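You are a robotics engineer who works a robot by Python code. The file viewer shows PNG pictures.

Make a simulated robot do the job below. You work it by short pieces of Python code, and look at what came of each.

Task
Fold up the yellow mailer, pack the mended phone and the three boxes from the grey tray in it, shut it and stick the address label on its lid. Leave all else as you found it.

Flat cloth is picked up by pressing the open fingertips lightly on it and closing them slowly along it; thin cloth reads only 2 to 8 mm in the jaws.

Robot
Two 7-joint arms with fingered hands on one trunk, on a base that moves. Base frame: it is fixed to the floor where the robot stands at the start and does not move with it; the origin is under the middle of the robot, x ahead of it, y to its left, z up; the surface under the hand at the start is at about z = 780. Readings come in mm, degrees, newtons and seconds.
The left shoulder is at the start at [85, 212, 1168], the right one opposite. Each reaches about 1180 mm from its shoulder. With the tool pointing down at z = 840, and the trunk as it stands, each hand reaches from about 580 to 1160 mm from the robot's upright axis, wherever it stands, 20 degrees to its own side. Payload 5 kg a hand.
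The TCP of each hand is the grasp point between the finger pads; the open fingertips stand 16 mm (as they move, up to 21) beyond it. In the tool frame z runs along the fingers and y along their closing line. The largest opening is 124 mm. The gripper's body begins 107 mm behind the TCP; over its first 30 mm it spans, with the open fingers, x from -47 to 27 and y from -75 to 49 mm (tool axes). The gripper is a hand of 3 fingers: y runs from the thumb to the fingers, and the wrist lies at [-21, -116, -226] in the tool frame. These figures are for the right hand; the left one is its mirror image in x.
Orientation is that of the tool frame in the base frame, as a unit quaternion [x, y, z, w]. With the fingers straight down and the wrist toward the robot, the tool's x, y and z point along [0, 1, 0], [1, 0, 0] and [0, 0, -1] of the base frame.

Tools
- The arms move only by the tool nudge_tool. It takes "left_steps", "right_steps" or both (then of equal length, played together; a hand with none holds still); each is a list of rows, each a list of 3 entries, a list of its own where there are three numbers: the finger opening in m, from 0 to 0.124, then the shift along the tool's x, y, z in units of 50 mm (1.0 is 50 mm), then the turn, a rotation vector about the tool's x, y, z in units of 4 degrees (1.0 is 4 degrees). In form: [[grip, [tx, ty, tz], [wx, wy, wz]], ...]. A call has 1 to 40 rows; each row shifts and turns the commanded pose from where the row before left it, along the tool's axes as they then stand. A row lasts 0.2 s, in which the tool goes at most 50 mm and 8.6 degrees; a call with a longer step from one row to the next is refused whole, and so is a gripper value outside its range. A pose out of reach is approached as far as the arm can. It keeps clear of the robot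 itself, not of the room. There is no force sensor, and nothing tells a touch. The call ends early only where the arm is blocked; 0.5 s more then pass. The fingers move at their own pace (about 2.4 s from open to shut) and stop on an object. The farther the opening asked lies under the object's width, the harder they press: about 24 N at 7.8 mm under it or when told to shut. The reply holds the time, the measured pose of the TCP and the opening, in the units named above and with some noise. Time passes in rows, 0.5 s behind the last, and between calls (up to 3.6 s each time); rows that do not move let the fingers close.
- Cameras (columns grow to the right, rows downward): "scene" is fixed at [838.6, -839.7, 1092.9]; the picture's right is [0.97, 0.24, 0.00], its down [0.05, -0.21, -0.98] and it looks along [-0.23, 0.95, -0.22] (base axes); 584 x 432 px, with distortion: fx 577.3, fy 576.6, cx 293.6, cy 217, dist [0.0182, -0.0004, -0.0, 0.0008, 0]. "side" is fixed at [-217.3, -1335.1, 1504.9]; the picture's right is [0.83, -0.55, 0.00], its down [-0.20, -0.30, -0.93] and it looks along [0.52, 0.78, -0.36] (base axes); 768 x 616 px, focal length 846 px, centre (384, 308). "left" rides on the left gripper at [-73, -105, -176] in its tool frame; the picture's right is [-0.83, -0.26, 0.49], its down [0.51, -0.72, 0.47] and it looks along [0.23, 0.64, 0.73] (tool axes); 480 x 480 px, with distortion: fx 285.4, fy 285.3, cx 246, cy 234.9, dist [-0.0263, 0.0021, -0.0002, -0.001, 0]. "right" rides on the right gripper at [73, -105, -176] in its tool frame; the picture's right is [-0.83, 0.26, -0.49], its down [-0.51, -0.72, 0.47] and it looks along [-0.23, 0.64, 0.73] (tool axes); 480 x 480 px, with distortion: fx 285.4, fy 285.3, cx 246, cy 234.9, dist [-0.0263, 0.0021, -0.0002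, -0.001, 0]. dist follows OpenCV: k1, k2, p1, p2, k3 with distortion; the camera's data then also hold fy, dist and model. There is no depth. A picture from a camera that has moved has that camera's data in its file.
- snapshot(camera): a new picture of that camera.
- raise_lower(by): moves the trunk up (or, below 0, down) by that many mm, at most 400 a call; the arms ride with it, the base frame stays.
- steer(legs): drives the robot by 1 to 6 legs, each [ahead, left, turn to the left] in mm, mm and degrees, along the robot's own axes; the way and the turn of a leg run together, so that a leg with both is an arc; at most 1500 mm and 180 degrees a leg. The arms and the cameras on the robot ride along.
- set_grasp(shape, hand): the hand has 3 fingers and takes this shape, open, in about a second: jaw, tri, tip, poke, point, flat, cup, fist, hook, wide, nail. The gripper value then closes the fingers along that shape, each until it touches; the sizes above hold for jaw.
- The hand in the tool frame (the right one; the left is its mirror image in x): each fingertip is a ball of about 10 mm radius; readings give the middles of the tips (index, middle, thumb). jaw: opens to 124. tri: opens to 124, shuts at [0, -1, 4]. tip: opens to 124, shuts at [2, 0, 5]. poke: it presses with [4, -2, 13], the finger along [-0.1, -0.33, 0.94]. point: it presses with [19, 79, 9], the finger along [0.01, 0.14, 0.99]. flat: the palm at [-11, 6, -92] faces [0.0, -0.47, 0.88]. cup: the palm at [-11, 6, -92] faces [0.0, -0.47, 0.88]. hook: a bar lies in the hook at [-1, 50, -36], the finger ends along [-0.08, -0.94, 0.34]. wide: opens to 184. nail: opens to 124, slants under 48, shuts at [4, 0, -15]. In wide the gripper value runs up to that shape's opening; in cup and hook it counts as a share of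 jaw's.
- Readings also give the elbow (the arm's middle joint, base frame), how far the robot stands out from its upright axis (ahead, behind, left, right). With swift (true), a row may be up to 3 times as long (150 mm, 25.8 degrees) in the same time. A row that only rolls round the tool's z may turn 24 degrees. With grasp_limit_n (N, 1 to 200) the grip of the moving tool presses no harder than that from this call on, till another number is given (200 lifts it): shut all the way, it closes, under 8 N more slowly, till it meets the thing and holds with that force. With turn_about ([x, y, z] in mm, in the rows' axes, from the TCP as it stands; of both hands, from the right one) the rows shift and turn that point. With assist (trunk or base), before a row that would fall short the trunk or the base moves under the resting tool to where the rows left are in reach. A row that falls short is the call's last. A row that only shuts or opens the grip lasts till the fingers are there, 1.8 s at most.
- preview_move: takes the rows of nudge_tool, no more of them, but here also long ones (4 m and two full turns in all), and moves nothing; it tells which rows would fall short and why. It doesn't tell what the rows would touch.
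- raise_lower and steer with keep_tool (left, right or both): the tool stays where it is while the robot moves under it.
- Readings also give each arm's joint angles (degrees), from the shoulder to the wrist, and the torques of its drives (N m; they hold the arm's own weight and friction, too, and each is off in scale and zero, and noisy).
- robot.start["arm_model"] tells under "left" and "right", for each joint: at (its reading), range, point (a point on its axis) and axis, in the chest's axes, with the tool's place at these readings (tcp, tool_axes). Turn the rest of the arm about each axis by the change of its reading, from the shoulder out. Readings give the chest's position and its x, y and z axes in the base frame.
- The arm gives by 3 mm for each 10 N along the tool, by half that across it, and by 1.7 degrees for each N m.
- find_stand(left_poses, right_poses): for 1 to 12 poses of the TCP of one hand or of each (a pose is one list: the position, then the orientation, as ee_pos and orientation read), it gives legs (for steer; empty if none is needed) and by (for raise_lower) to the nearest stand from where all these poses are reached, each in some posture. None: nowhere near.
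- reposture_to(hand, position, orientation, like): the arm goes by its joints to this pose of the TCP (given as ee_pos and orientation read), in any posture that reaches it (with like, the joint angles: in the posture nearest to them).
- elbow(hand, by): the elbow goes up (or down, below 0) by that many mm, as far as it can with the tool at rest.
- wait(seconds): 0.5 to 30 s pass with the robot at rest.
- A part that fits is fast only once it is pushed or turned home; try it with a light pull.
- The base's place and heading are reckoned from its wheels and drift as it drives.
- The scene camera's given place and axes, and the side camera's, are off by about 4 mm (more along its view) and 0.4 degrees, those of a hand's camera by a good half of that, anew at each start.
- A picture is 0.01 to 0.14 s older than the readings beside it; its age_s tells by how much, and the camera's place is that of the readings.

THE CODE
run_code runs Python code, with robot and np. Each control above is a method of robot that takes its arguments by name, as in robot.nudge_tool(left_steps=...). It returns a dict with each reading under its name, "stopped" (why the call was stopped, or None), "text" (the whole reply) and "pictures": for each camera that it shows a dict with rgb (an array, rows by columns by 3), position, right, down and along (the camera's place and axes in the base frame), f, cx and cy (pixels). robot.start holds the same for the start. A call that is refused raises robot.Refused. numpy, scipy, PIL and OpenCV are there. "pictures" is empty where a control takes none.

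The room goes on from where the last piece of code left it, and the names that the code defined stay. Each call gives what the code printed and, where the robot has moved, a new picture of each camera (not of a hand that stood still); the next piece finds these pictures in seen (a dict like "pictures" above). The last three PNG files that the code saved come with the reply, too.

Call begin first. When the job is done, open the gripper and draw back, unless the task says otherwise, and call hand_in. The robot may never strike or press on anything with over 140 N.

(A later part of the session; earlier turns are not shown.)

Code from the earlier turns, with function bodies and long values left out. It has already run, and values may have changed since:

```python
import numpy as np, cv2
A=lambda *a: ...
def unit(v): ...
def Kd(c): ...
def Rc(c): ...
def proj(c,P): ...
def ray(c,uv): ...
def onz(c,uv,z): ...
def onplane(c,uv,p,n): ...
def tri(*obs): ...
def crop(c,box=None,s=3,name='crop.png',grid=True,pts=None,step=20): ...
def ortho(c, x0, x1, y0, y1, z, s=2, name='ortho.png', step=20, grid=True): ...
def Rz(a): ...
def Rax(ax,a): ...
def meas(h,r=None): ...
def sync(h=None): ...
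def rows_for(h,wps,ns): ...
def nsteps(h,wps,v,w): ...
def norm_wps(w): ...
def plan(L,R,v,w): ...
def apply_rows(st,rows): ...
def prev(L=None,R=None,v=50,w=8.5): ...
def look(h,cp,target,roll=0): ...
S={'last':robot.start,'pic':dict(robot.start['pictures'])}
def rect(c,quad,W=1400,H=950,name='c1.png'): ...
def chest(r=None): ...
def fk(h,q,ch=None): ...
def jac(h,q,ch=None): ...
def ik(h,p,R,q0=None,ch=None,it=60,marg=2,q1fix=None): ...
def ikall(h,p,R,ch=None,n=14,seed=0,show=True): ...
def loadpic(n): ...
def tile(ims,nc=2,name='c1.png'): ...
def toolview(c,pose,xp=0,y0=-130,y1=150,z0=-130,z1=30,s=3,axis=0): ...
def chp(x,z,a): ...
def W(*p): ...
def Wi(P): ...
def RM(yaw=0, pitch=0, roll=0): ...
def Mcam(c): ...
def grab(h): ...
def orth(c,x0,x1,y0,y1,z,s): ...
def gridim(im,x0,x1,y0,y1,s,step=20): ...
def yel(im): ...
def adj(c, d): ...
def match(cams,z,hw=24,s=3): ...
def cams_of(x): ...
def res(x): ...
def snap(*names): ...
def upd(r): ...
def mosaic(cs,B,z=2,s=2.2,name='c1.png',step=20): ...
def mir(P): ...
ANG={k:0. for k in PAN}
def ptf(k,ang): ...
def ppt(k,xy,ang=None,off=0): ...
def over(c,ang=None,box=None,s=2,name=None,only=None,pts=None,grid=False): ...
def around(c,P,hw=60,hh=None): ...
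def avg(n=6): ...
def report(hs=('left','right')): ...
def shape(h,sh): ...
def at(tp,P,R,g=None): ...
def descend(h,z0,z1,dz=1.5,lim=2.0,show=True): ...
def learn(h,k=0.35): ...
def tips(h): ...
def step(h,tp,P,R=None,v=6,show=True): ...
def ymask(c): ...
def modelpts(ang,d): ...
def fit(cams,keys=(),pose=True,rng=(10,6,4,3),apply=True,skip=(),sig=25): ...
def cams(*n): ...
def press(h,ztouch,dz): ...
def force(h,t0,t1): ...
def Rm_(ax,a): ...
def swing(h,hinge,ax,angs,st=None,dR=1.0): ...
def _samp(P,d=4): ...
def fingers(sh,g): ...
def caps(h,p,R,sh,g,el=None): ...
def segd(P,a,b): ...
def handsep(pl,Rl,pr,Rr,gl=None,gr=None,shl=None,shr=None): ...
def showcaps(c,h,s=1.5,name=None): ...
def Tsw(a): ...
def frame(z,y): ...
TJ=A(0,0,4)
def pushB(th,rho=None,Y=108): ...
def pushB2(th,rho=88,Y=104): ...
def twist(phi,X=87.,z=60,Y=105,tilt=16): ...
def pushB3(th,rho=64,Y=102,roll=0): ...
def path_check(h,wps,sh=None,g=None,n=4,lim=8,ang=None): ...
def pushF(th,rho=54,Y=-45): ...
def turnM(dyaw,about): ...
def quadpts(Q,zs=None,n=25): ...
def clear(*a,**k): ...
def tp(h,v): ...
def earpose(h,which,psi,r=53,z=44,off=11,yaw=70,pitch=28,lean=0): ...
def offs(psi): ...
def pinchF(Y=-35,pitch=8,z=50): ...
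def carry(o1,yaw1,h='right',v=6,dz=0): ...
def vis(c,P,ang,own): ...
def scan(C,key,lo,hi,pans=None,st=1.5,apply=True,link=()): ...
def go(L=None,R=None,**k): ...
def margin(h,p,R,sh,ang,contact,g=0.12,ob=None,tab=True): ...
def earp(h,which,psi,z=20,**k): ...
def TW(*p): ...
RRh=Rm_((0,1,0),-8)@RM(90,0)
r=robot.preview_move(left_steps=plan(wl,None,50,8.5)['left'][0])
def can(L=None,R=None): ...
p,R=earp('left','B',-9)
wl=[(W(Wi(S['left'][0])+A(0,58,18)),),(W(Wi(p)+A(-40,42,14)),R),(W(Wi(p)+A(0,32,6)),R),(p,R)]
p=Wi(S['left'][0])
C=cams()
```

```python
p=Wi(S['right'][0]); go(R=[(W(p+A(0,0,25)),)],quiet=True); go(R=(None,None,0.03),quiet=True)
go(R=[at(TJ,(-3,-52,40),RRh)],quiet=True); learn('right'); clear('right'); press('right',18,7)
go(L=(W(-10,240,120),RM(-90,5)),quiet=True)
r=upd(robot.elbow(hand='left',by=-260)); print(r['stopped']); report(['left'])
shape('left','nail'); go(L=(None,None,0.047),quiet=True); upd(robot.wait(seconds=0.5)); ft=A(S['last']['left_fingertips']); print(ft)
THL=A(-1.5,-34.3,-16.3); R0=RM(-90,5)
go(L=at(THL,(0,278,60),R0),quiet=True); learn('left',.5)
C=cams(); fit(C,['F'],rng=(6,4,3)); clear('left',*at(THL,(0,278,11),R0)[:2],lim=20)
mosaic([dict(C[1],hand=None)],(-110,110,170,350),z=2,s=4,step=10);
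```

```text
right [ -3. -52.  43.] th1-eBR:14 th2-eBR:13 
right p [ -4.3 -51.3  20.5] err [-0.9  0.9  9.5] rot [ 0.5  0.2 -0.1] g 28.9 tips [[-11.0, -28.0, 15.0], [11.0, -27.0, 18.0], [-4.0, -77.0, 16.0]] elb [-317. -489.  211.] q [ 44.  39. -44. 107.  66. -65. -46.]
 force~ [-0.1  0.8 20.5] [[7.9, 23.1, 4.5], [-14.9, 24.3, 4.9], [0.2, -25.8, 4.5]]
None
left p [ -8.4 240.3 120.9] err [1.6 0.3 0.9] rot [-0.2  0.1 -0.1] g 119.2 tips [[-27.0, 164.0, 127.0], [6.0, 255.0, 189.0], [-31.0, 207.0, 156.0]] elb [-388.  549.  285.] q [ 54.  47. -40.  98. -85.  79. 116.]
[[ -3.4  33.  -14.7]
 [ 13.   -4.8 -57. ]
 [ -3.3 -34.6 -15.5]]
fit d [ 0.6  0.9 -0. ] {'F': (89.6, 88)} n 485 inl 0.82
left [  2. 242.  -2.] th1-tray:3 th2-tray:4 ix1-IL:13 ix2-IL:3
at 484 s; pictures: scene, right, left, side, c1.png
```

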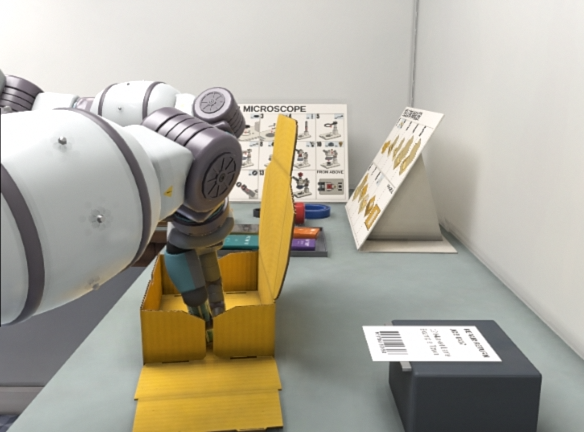

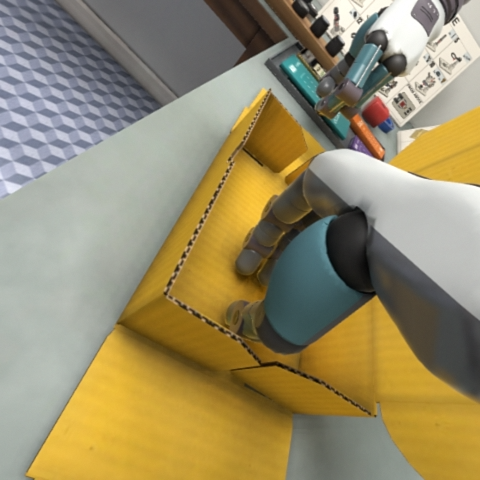

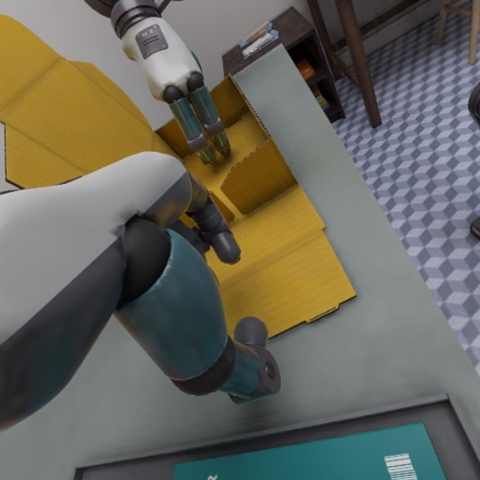

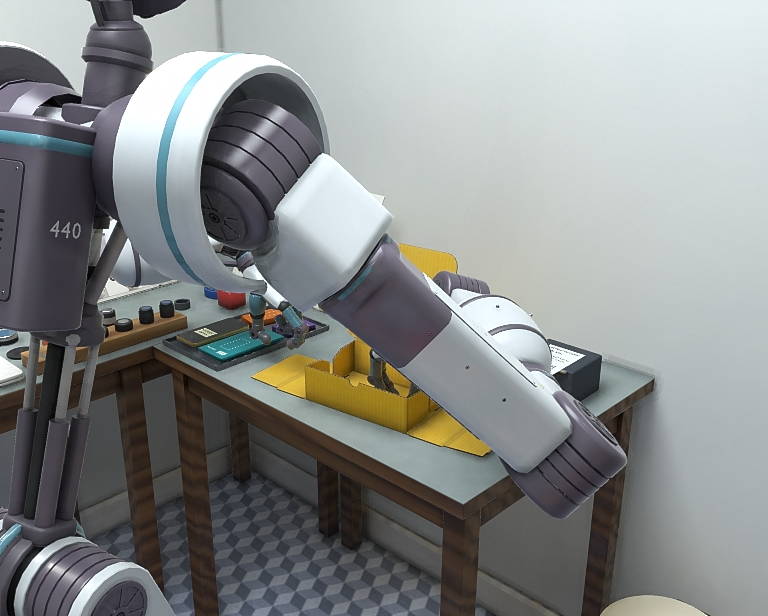

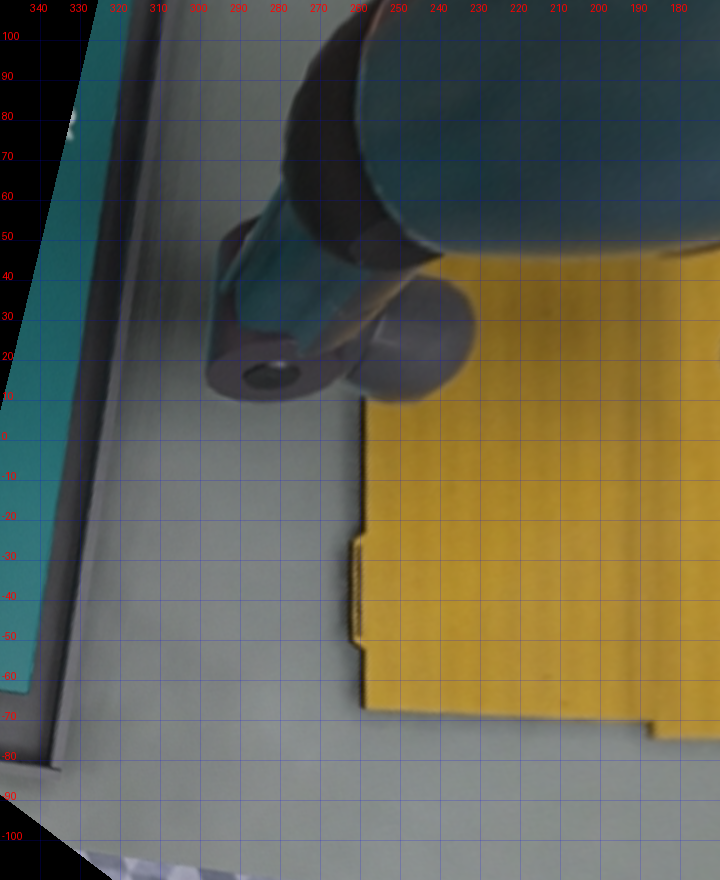

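```python
THL=A(-3,-34.4,-16)
wl=[at(THL,(-2,275,16),R0)]
NL=THL+A(0,9,9)
arc=lambda th,r0=66.,h=188.5:(-2,h+r0*np.cos(np.radians(th)),1+r0*np.sin(np.radians(th)))
if can(L=wl+[at(NL,arc(t),RM(-90,5+t*.45)) for t in (10,30,50,75)]):
    go(L=[at(THL,(-2,275,30),R0)],v=12,quiet=True); learn('left',.4); go(L=wl,v=8,quiet=True); learn('left',.4)
    for P in ((-2,275,12),(-2,274,10),(-2,269,10),(-2,265,10),(-2,262,10.5),(-2,262,14),(-2,262,18),(-2,261.5,23)): step('left',THL,P,v=4)
    C=cams('left','right'); ANG.update(sL=4,IL=4); fit(C,['IL','SL'],pose=False,rng=(6,4,3),apply=False)
```

```text
[ -2. 275.  12.] err [-0.2  0.3  0.1] tips [[-2.6, 208.0, 16.4], [-2.5, 275.4, 11.7]] ft [[33.0, -14.7], [-34.6, -15.5]] tq [27.3 18.1 15.1 10.5  0.8 -0.8 -1. ]
[ -2. 274.  10.] err [0.5 0.5 0.7] tips [[-1.9, 207.2, 15.0], [-1.9, 274.9, 11.6]] ft [[33.0, -14.7], [-34.8, -16.8]] tq [26.6 18.9 14.6  8.8  0.4 -0.5 -1. ]
[ -2. 269.  10.] err [0.3 0.7 1.1] tips [[-2.1, 202.4, 15.4], [-2.1, 270.1, 12.0]] ft [[33.0, -14.7], [-34.8, -16.8]] tq [26.9 16.9 14.4  9.5  0.6 -0.6 -1. ]
[ -2. 265.  10.] err [0.3 2.2 1.2] tips [[-2.1, 200.0, 15.7], [-2.2, 268.0, 11.8]] ft [[33.0, -14.7], [-35.1, -16.7]] tq [25.1 11.8 12.4 10.9  2.1 -1.1 -0.7]
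[ -2.  262.   10.5] err [0.3 3.8 0.2] tips [[-2.0, 198.6, 15.2], [-1.6, 267.5, 10.3]] ft [[33.0, -14.7], [-36.1, -15.7]] tq [26.9  8.2 10.7 11.1  2.7 -1.2 -0.8]
[ -2. 262.  14.] err [-0.   3.7  0. ] tips [[-2.3, 198.5, 18.5], [-2.0, 267.5, 14.2]] ft [[33.0, -14.7], [-36.1, -16.4]] tq [26.7  6.4 13.7 12.1  3.4 -1.3 -0.7]
[ -2. 262.  18.] err [ 1.2  5.9 -0.6] tips [[-1.1, 200.6, 21.9], [-0.6, 267.3, 18.7]] ft [[33.0, -14.7], [-33.7, -17.3]] tq [27.1  6.6 10.1 10.7  3.4 -1.4 -0.8]
[ -2.  261.5  23. ] err [-0.4  2.7 -1. ] tips [[-2.7, 196.9, 26.5], [-2.9, 263.8, 22.0]] ft [[33.0, -14.7], [-34.0, -16.0]] tq [25.8  4.5 11.5 13.1  4.  -1.6 -0.6]
fit d [ 0. -0. -0.] {'IL': (-8.7, 30), 'SL': (8.1, 10)} n 352 inl 0.63
at 491 s; pictures: scene, left, side
```

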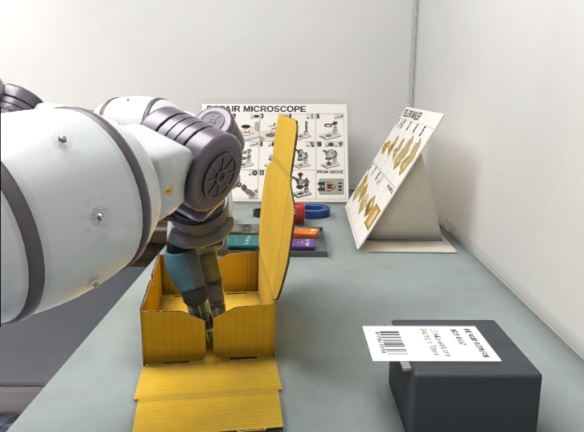

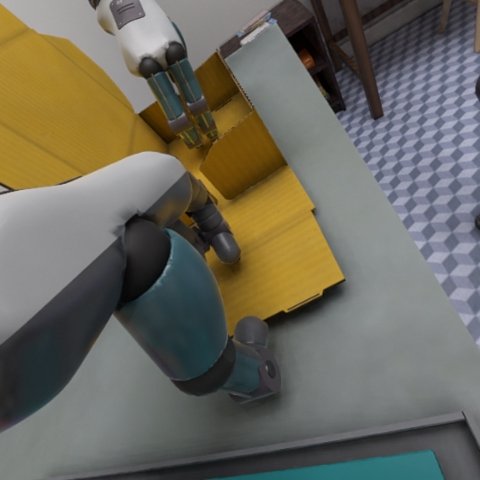

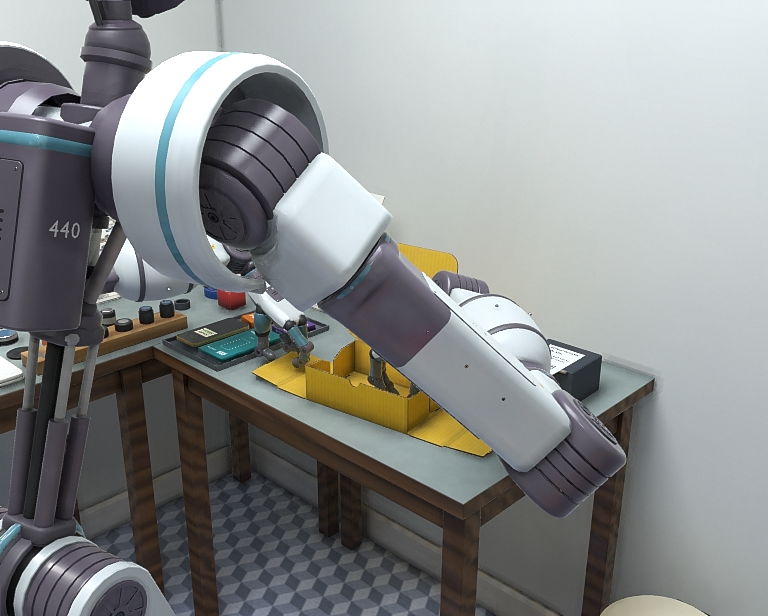

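```python
C=cams('left','side'); ANG.update(SL=0,sL=4,IL=4)
tile([over(C[0],box=(190,120,380,350),s=3.3,only=['SL','IL','base']),over(C[1],box=(240,335,340,415),s=7,only=['SL','IL','base'])])
```

```text
at 491 s; pictures: c1.png
```

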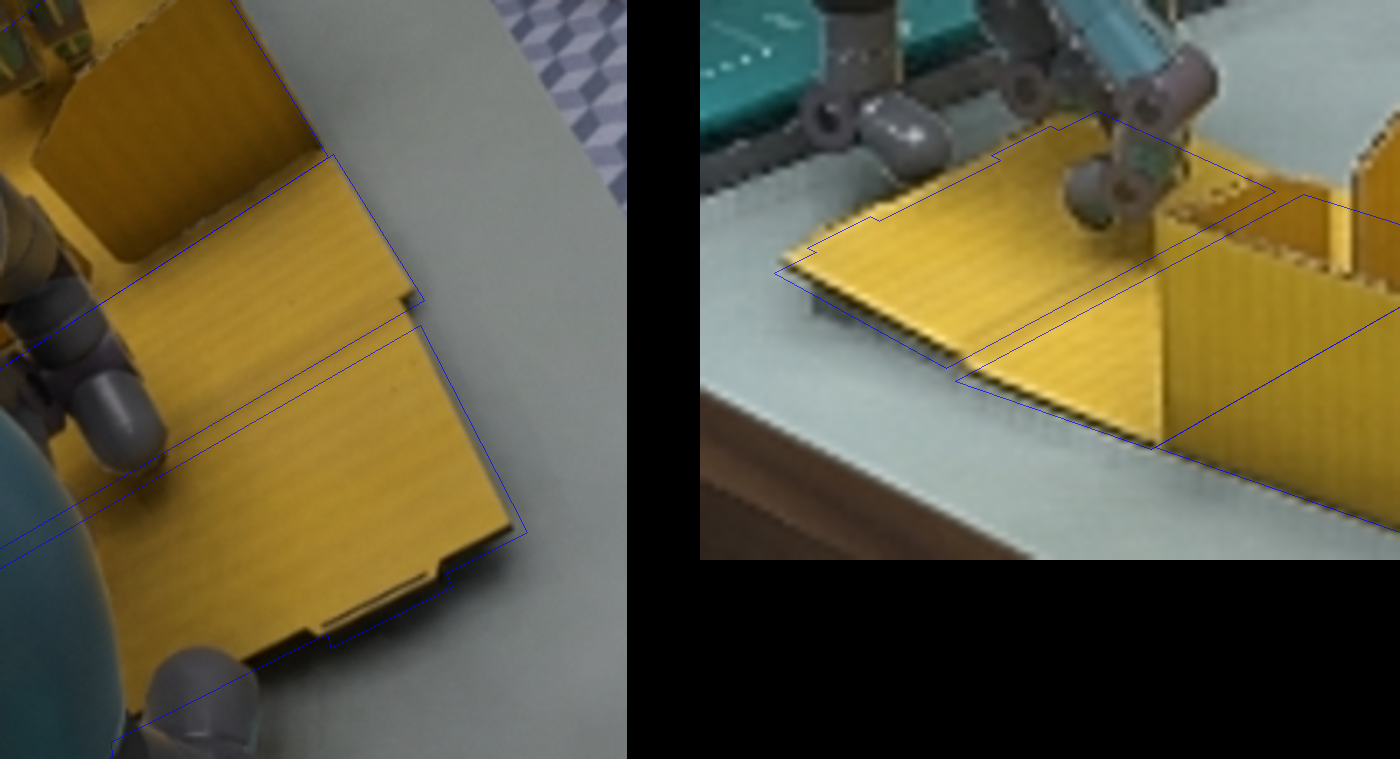

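```python
C=cams(); fit(C,['IL'],rng=(6,4,3))
cur=Wi(S['left'][0]+S['left'][1]@NL); act=Wi(meas('left')[0]+meas('left')[1]@NL); print(cur,act)
r_c=np.hypot(cur[1]-188.5,cur[2]-1); print(r_c)
r0=r_c+0.5
for th,pi in ((16,9),(23,13),(31,18),(40,24),(50,30),(60,34)): step('left',NL,arc(th,r0),RM(-90,pi),v=5)
ANG.update(sL=28,IL=28); C=cams('left','side')
tile([over(C[0],box=(150,60,400,350),s=2.4,only=['SL','IL','base']),over(C[1],box=(240,315,340,415),s=7,only=['SL','IL','base'])])
```

```text
fit d [ 0.6 -1.4 -0.1] {'IL': (6.4, 33)} n 473 inl 0.71
[ -3.  253.1  14.8] [ -3.6 255.8  13.8]
66.07626120767586
[ -2.  252.5  19.4] err [-0.1  2.4  0.9] tips [[-2.6, 198.4, 36.9], [-1.6, 264.0, 30.7]] ft [[33.0, -14.7], [-32.8, -18.6]] tq [26.3  8.9 11.9 10.5  2.6 -1.6 -1.1]
[ -2.  249.8  27. ] err [-0.7  2.4  1.2] tips [[-2.8, 196.9, 48.8], [-1.6, 262.0, 35.4]] ft [[33.0, -14.7], [-33.4, -16.1]] tq [25.8 12.8 11.6 10.2  2.1 -0.9 -0.8]
[ -2.  245.6  35.3] err [1.4 2.5 0.8] tips [[-0.8, 194.9, 61.5], [-1.9, 259.9, 41.3]] ft [[33.0, -14.7], [-35.1, -15.6]] tq [27.3 15.2 12.  11.6  2.1 -0.9 -0.7]
[ -2.  239.5  43.8] err [1.  2.6 2.3] tips [[-1.4, 191.8, 76.8], [-2.1, 254.4, 51.6]] ft [[33.0, -14.7], [-34.4, -17.0]] tq [26.2 13.8 11.8 10.9  1.7 -0.5 -0.9]
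[ -2.  231.3  52. ] err [0.9 1.9 3.4] tips [[-1.4, 186.5, 91.3], [-2.3, 244.7, 58.5]] ft [[33.0, -14.7], [-33.8, -15.6]] tq [26.4 15.2  9.7 10.3  1.5 -0.3 -0.9]
[ -2.  221.8  58.7] err [-0.1 -0.7  1.2] tips [[-2.5, 177.0, 99.0], [-3.6, 234.4, 61.7]] ft [[33.0, -14.7], [-35.4, -16.0]] tq [26.5 17.3 13.  10.1  1.6 -0.4 -0.9]
at 497 s; pictures: scene, left, side, c1.png
```

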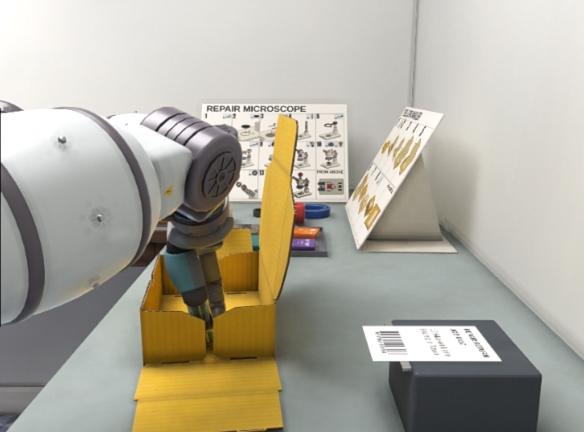

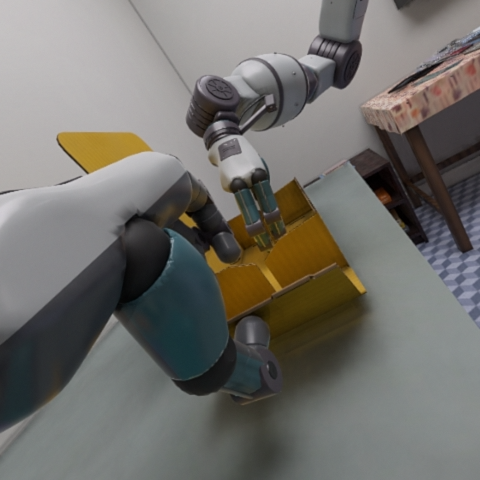

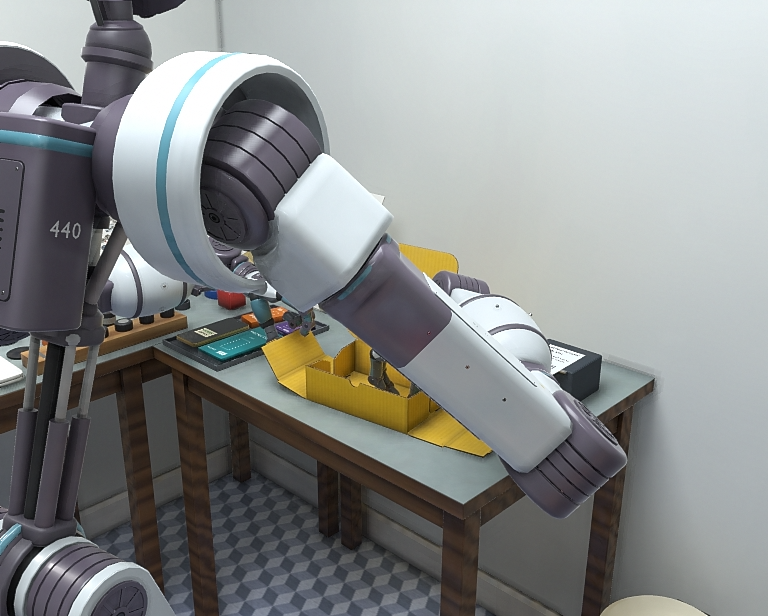

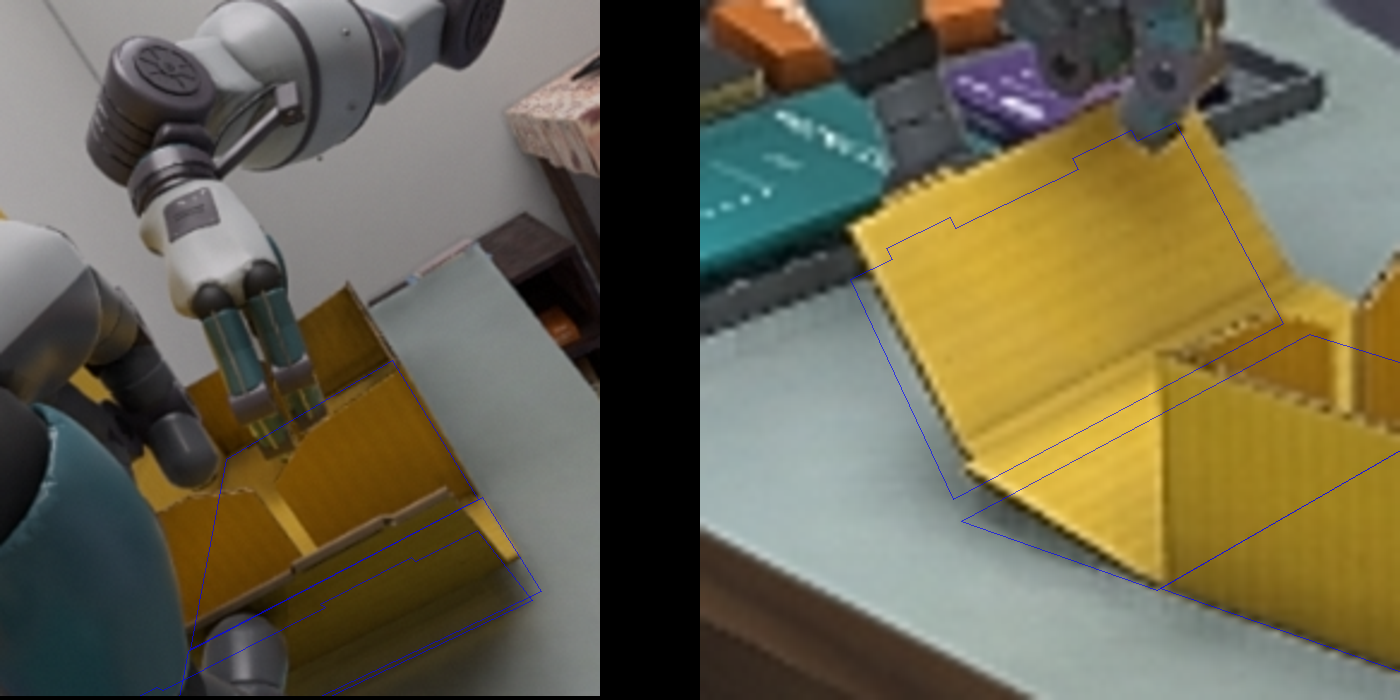

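```python
ANG.update(SL=11,sL=22,IL=22); C=cams('left','right','side','scene'); fit(C,['SL','IL'],pose=False,rng=(6,4,3),skip=('base','F','eFL','eFR'))
a=(ANG['sL']+ANG['IL'])/2; ANG.update(sL=a,IL=a); print(ANG['SL'],2*a,tips('left'))
def onI(side,l,S_,al,off=12,X=-2):
    sg=1 if side=='L' else -1; return ppt('I'+side,(X,sg*(192+l)),{'S'+side:S_,'s'+side:al/2,'I'+side:al/2},-off)
def onS(side,rho,S_,off=12,X=-2):
    sg=1 if side=='L' else -1; return ppt('S'+side,(X,sg*(115.5+rho)),{'S'+side:S_},-off)
for l,S_,al,pi in ((55,12,43,34),(42,16,43,34),(30,22,43,34),(20,30,43,34),(12,40,43,34),(8,50,43,34),(8,60,43,34)):
    P=onI('L',l,S_,al); print(P,end=' '); clear('left',*at(THL,P,RM(-90,pi))[:2],ang={'SL':S_,'sL':al/2,'IL':al/2},lim=8)
```

```text
fit d [-0. -0. -0.] {'SL': (13.6, 20), 'IL': (19.7, 46)} n 329 inl 0.69
13.550855165913724 41.70540984155453 [[ -2.5 177.   99. ]
 [ 13.8 232.1 112.8]
 [ -3.6 234.4  61.7]]
[ -2.  230.7  57.5] left [  1. 193.  63.] th2-IL:-0 
[ -2.  219.8  54.2] left [  1. 182.  60.] th2-IL:-0 
[ -2.  208.6  54. ] left [  1. 171.  60.] th2-IL:-0 md2-IL:3 
[ -2.  197.4  56.8] left [  1. 160.  63.] th2-IL:-0 md1-IL:5 md2-IL:-6 
[ -2.  185.5  62.3] left [  1. 148.  68.] th2-IL:-0 md1-IL:-1 md2-IL:-10 
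[ -2.  174.   69.5] left [  1. 136.  75.] th2-IL:-0 md1-IL:-8 md2-IL:-10 
[ -2.  161.2  78.6] left [  1. 124.  85.] th2-IL:-0 md1-IL:-12 md2-IL:-7
at 497 s; pictures: none, as the robot has not moved
```

```python
for P in ((-2,224,64),(-2,214,68)): step('left',THL,P,RM(-90,34),v=5,show=False)
ANG.update(SL=20,sL=27,IL=27); C=cams('left','right','side'); fit(C,['SL','IL'],pose=False,rng=(8,6,4,3),skip=('base','F','eFL','eFR'))
go(L=[at(THL,(-2,245,62),RM(-90,34)),at(THL,(-2,280,70),RM(-90,36)),at(THL,(-2,285,110),RM(-90,38))],v=12,quiet=True); learn('left',.5)
shape('left','jaw'); go(L=(None,None,0.06),quiet=True)
ANG.update(SL=14,sL=22,IL=22); C=cams('left','right','side','scene'); fit(C,['SL','IL'],rng=(10,8,6,4,3))
a=(ANG['sL']+ANG['IL'])/2; ANG.update(sL=a,IL=a); print(ANG['SL'],2*a)
tile([over(C[0],box=(150,60,450,380),s=2.2,only=['SL','IL','base']),over(C[2],box=(240,315,340,415),s=7,only=['SL','IL','base'])])
```

```text
fit d [-0. -0. -0.] {'SL': (23.7, 20), 'IL': (14.4, 37)} n 232 inl 0.74
fit d [-0.6 -1.   0.1] {'SL': (5.0, 19), 'IL': (-13.4, 55)} n 584 inl 0.84
4.960175393413062 8.563059865067212
at 505 s; pictures: scene, left, side, c1.png
```

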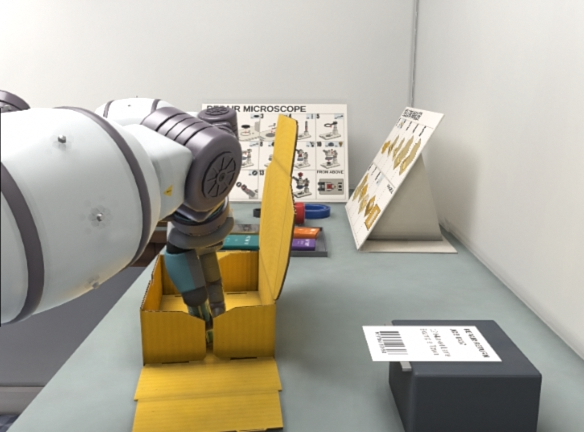

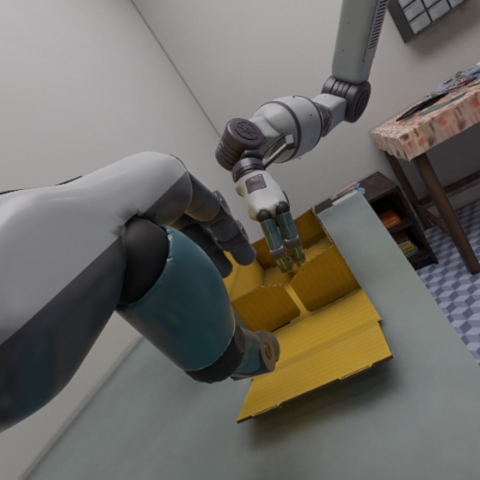

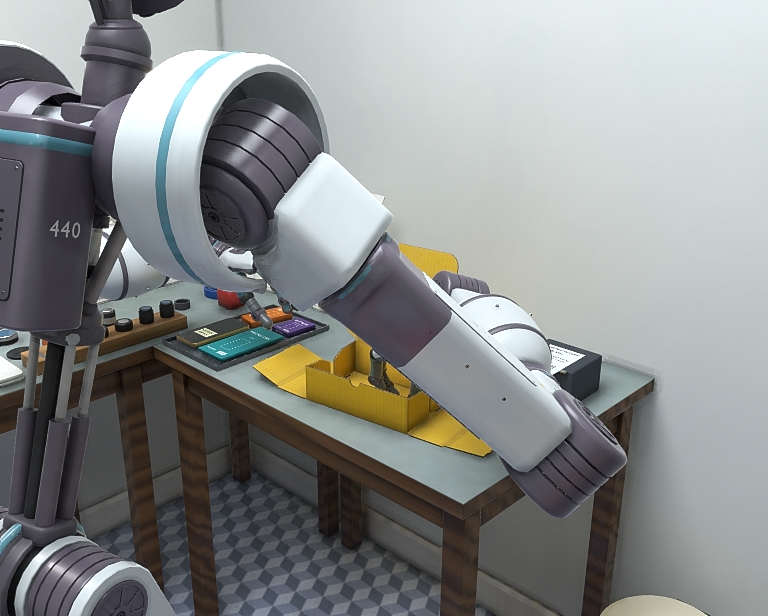

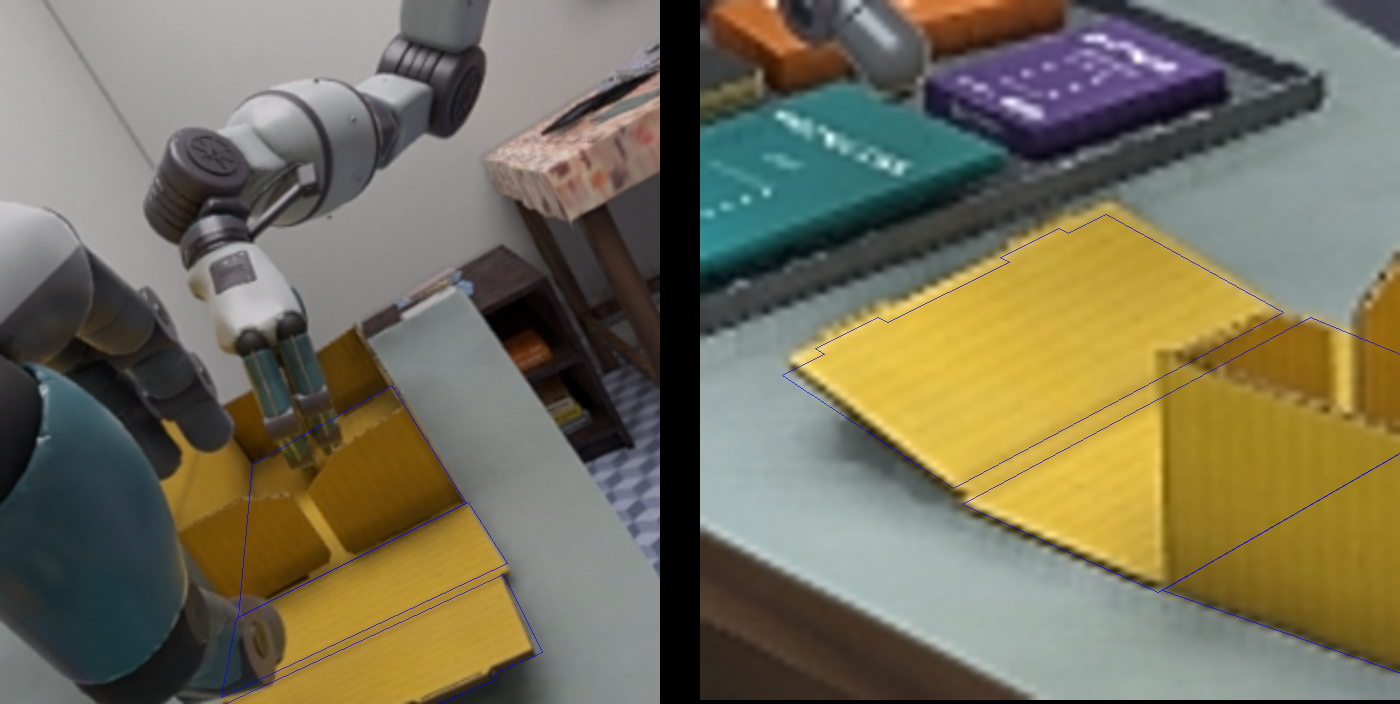

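```python
ANG.update(SL=4,sL=6.5,IL=6.5)
p=Wi(S['right'][0]); Rh0=RM(8,0)
wl=[(W(p+A(0,0,30)),),(W(p+A(0,0,100)),None,0.006),at(TJ,(0,-64,110),Rh0),at(TJ,(2,-64,40),Rh0)]
path_check('right',wl,lim=8)
go(R=wl,v=20); learn('right',.5); press('right',18,7)
C=cams(); fit(C,['F','B','lid'],rng=(6,4,3))
TH6=A(0,-41,4)
def thumbL(P,pi,X=-2): return at(TH6,(X,P[-2],P[-1]),RM(-90,pi))[:2]
for P,pi,S_,al in (((278,17),46,4,13),((245,17),46,8,20),((222,21),46,14,22),((200,28),46,28,18),(onS('L',56,45),44,45,13),(onS('L',56,70),40,70,13),(onS('L',56,90),36,90,13)):
    clear('left',*thumbL(P,pi),ang={'SL':S_,'sL':al/2,'IL':al/2},lim=10)
```

```text
right [ -4. -51.  18.] th0-eFR:7 th2-base:2 ix2-base:1 md2-base:5 
right p [  3.  -64.4  43.2] err [ 1.  -0.4 -0.8] rot [ 0.1 -0.3  0. ] g 5.2 tips [[15.0, -55.0, 38.0], [18.0, -78.0, 40.0], [-10.0, -66.0, 39.0]] elb [-392. -414.  131.] q [ 31.  27. -33. 119.   8. -84.  39.]
right p [  0.8 -63.5  19.1] err [-1.7  0.7  8.1] rot [ 0.3  0.1 -0.1] g 6.5 tips [[13.0, -54.0, 14.0], [15.0, -77.0, 15.0], [-11.0, -67.0, 16.0]] elb [-402. -416.  129.] q [ 30.  28. -34. 117.   8. -80.  40.]
 force~ [-1.6 -0.8 15. ] [[7.8, 13.2, 5.4], [-15.3, 12.6, 3.7], [-1.6, -12.6, 2.8]]
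fit d [-1.5  0.2 -0.2] {'F': (91.6, 107), 'B': (87.2, 1), 'lid': (-5.4, 2)} n 437 inl 0.8
left [ -2. 252.  49.] th1-tray:10 th2-table:6 
left [ -2. 219.  49.] th2-IL:10 
left [ -2. 196.  53.] th1-IL:10 th2-IL:7 
left [ -2. 174.  60.] th2-IL:7 
left [ -2. 137.  63.] th0-IL:10 th1-IL:10 th2-SL:0 
left [ -2. 117.  79.] th2-SL:0 
left [-2. 97. 84.] th2-SL:0 ix0-IL:8
at 512 s; pictures: scene, right, side
```

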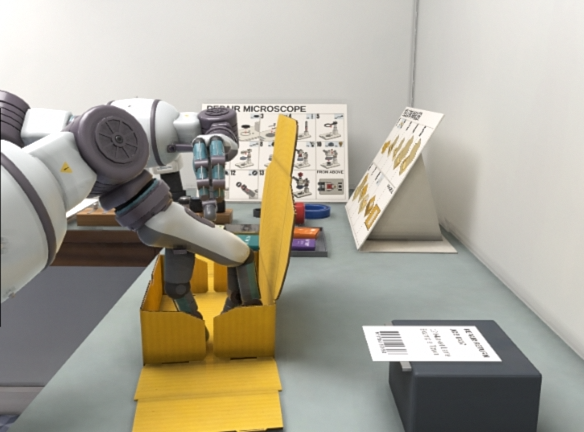

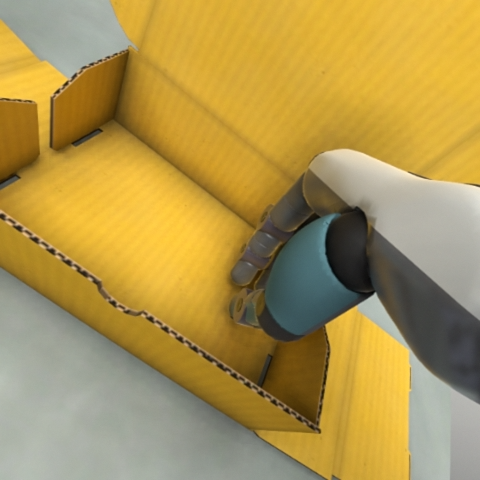

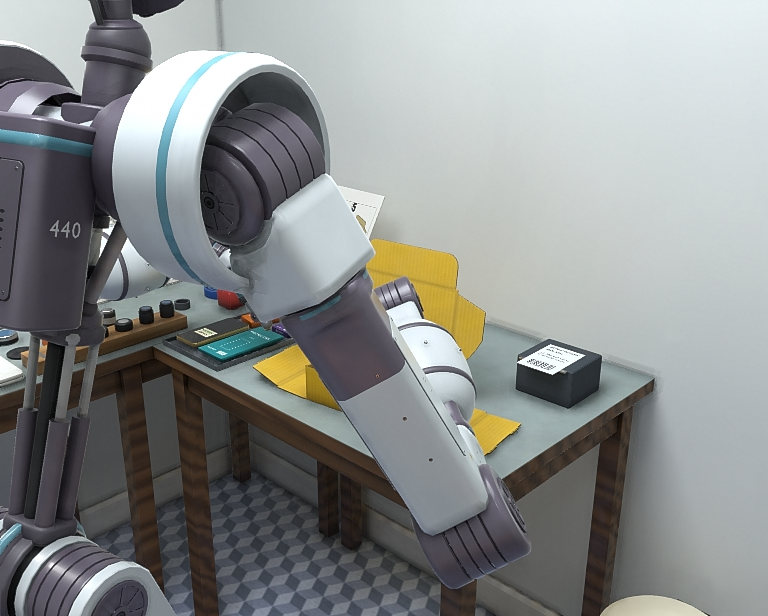

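```python
wl=[thumbL((280,40),46),thumbL((278,17),46)]
w2=[thumbL((262,16.5),46),thumbL((245,17),46),thumbL((222,20),46),thumbL((200,27),46),thumbL(onS('L',60,36),45),thumbL(onS('L',56,45),44)]
w3=[thumbL(onS('L',56,s),np.interp(s,[45,90],[44,36])) for s in (55,65,75,83,89)]
if can(L=wl+w2+w3):
    go(L=wl[0],v=15,quiet=True); learn('left',.5); go(L=wl[1],v=8); learn('left')
    go(L=w2,v=8)
    ANG.update(SL=45,sL=6,IL=6); C=cams('left','right','side'); fit(C,['SL','IL'],pose=False,rng=(8,6,4,3))
```

```text
left p [ -1.3 251.9  49.3] err [ 0.7 -0.5  0. ] rot [ 0.   0.1 -0.1] g 59.5 tips [[-10.0, 221.0, 75.0], [15.0, 221.0, 75.0], [-1.0, 278.0, 18.0]] elb [-413.  483.  203.] q [ 43.  36. -26.  70. -55.  88.  84.]
left p [ -1.5 138.8  63. ] err [ 0.5  2.  -0.5] rot [ 0.1  0.3 -0.1] g 60.1 tips [[-10.0, 107.0, 87.0], [15.0, 107.0, 87.0], [-2.0, 166.0, 32.0]] elb [-414.  456.  183.] q [ 42.  33. -30.  81. -60.  77.  91.]
fit d [-0. -0. -0.] {'SL': (41.2, 10), 'IL': (19.3, 16)} n 358 inl 0.86
at 518 s; pictures: scene, left, side
```

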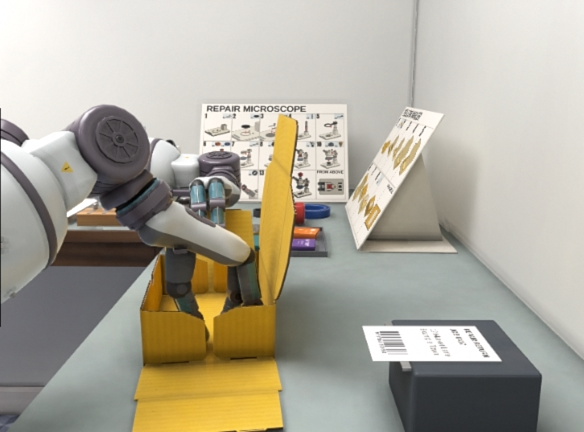

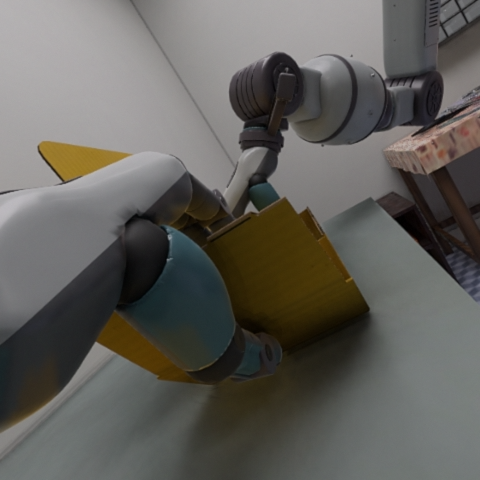

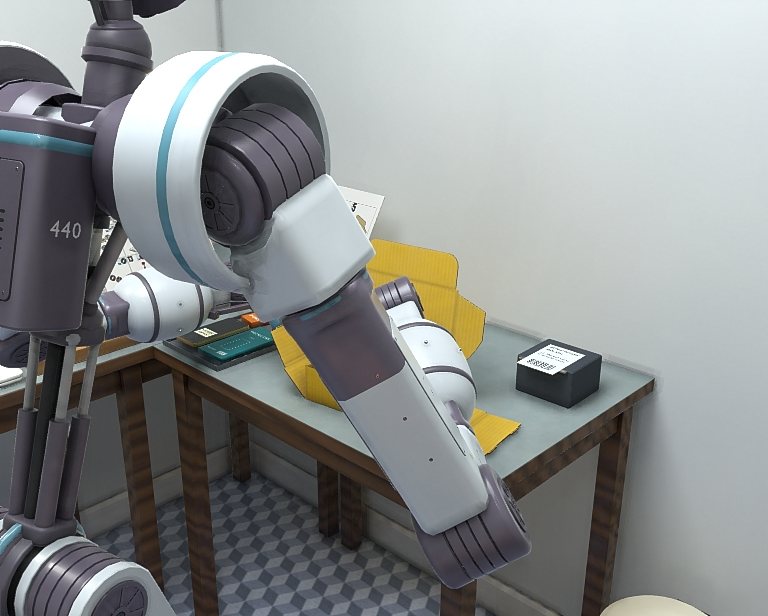

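```python
def thumbP(h,P,pi,g,X=-2):
    sg=1 if h=='left' else -1
    return at(A(0,-(g*500+11),np.interp(g,[0,.06,.124],[4,4,2])),(X,P[-2],P[-1]),RM(-90*sg,pi),g)
ANG.update(sL=12,IL=12)
for s,g in ((70,.09),(90,.09)): clear('left',*thumbP('left',onS('L',56,s),38,g)[:2],g=g,ang={'SL':s},lim=10)
go(L=[thumbP('left',onS('L',56,s),np.interp(s,[45,90],[44,38]),g) for s,g in ((50,.068),(56,.076),(63,.084),(70,.09),(77,.09),(83,.09),(88,.09))],v=6)
ANG.update(SL=88); C=cams('left','right','side'); fit(C,['SL','IL'],pose=False,rng=(8,6,4,3))
tile([over(C[1],box=(0,0,240,240),s=2.8),over(C[2],box=(240,290,360,415),s=5.4,only=['SL','IL','base','F'])])
```

```text
left [ -2. 104.  86.] th2-SL:-0 
left [-2. 85. 94.] th2-SL:-0 
left p [-1.9 88.2 94.1] err [0.1 0.9 0.5] rot [-0.  -0.  -0.1] g 87.4 tips [[-10.0, 42.0, 124.0], [14.0, 43.0, 124.0], [-2.0, 129.0, 57.0]] elb [-397.  458.  186.] q [ 44.  33. -34.  89. -66.  71. 100.]
fit d [ 0. -0.  0.] {'SL': (84.4, 43), 'IL': (5.5, 16)} n 385 inl 0.48
at 521 s; pictures: scene, left, side, c1.png
```

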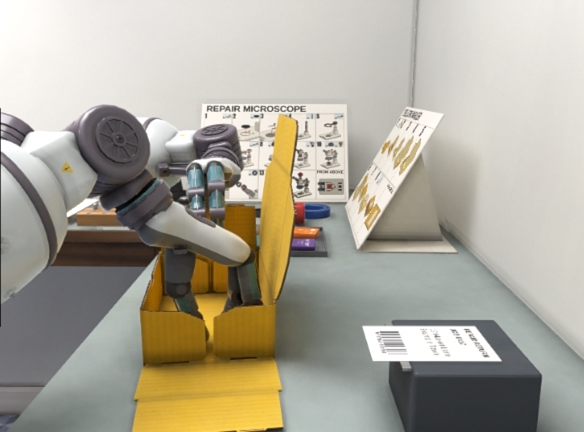

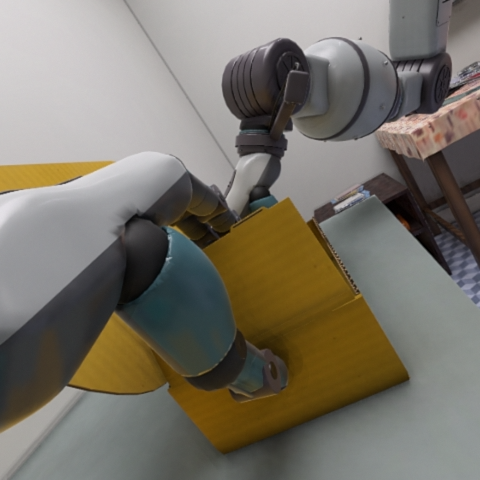

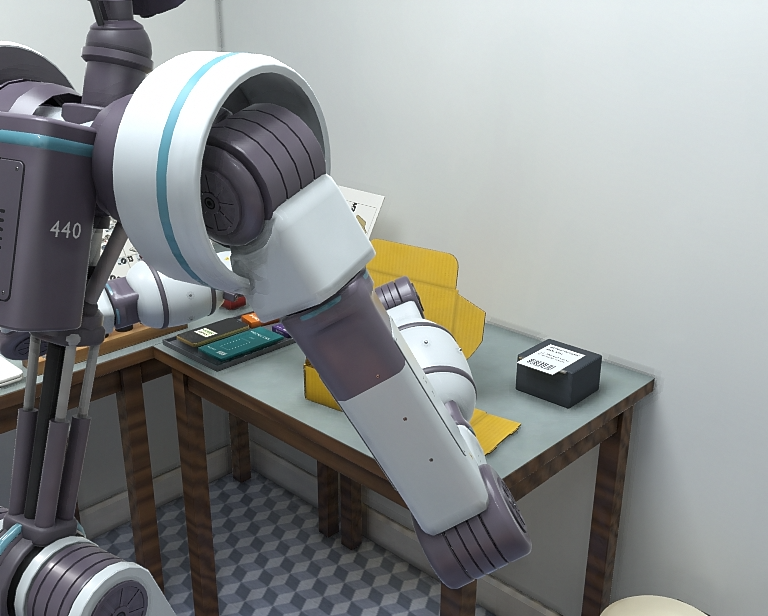

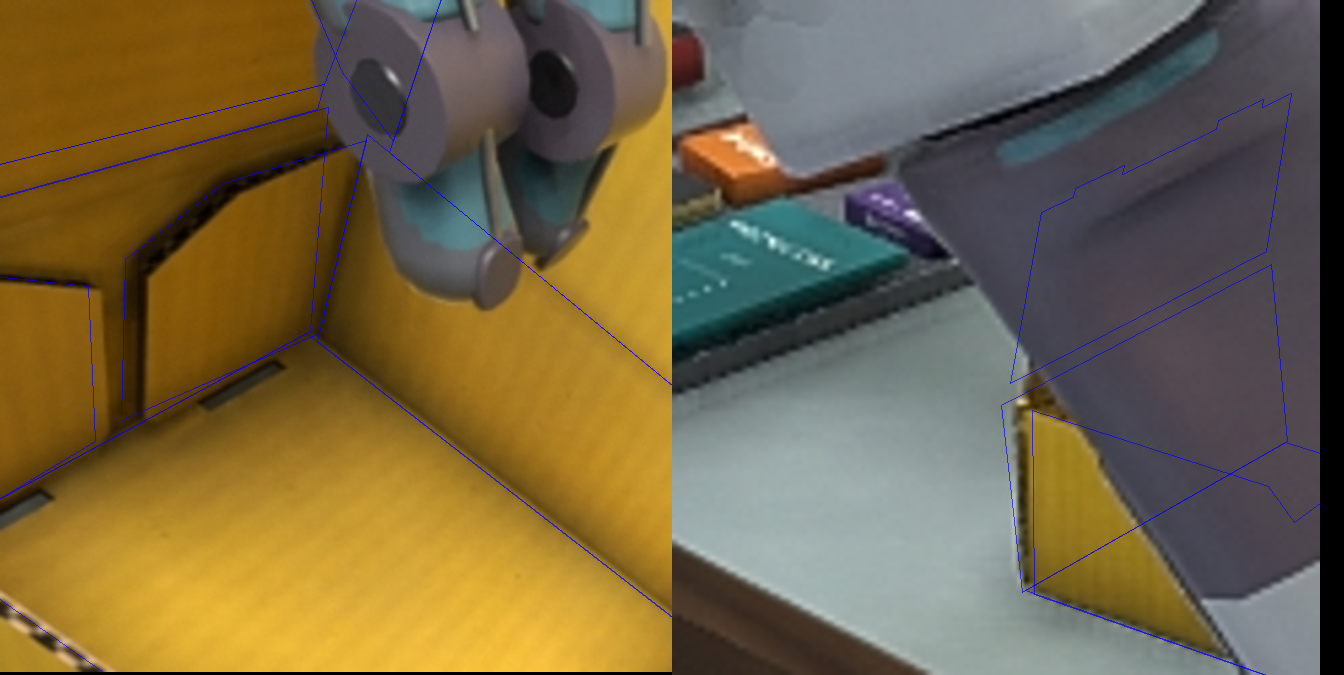

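```python
wl=[thumbP('left',(129,75),38,.08),thumbP('left',onI('L',25,89,16),38,.07),thumbP('left',onI('L',48,89,22),38,.064)]
for al in (32,44,56,68,80,92,104,115):
    wl.append(thumbP('left',onI('L',48,90,al),np.interp(al,[30,115],[38,30]),.06))
for i,al in ((2,22),(5,56),(-1,115)):
    clear('left',*wl[i][:2],g=wl[i][2],ang={'SL':90,'sL':al/2,'IL':al/2},lim=10); print(handsep(*wl[i][:2],*S['right'][:2],gl=wl[i][2]))
if can(L=wl):
    go(L=wl[:8],v=8)
    ANG.update(SL=89,sL=40,IL=40); C=cams('left','right','side'); scan(C,'IL',25,60,link=('sL',))
    tile([over(C[1],box=(0,0,240,240),s=2.8),over(C[0],s=1.4,only=['SL','IL','base','F'])])
```

```text
left [ -2.  78. 156.] th2-IL:2 
(76, 'ix2', 'palm')
left [ -2.  48. 141.] th2-IL:0 
(42, 'md2', 'palm')
left [-2. 28. 89.] th1-IL:8 th2-IL:0 
(3, 'md1', 'palm')
left p [ -2.5  34.  120.9] err [-0.5  0.3 -1. ] rot [ 0.2  0.1 -0.1] g 59.4 tips [[-11.0, -2.0, 139.0], [13.0, -2.0, 138.0], [-4.0, 64.0, 97.0]] elb [-374.  448.  201.] q [ 48.  32. -38.  95. -74.  66. 111.]
scan IL 41.5 score 19.7 med 7.5
at 525 s; pictures: scene, left, side, c1.png
```

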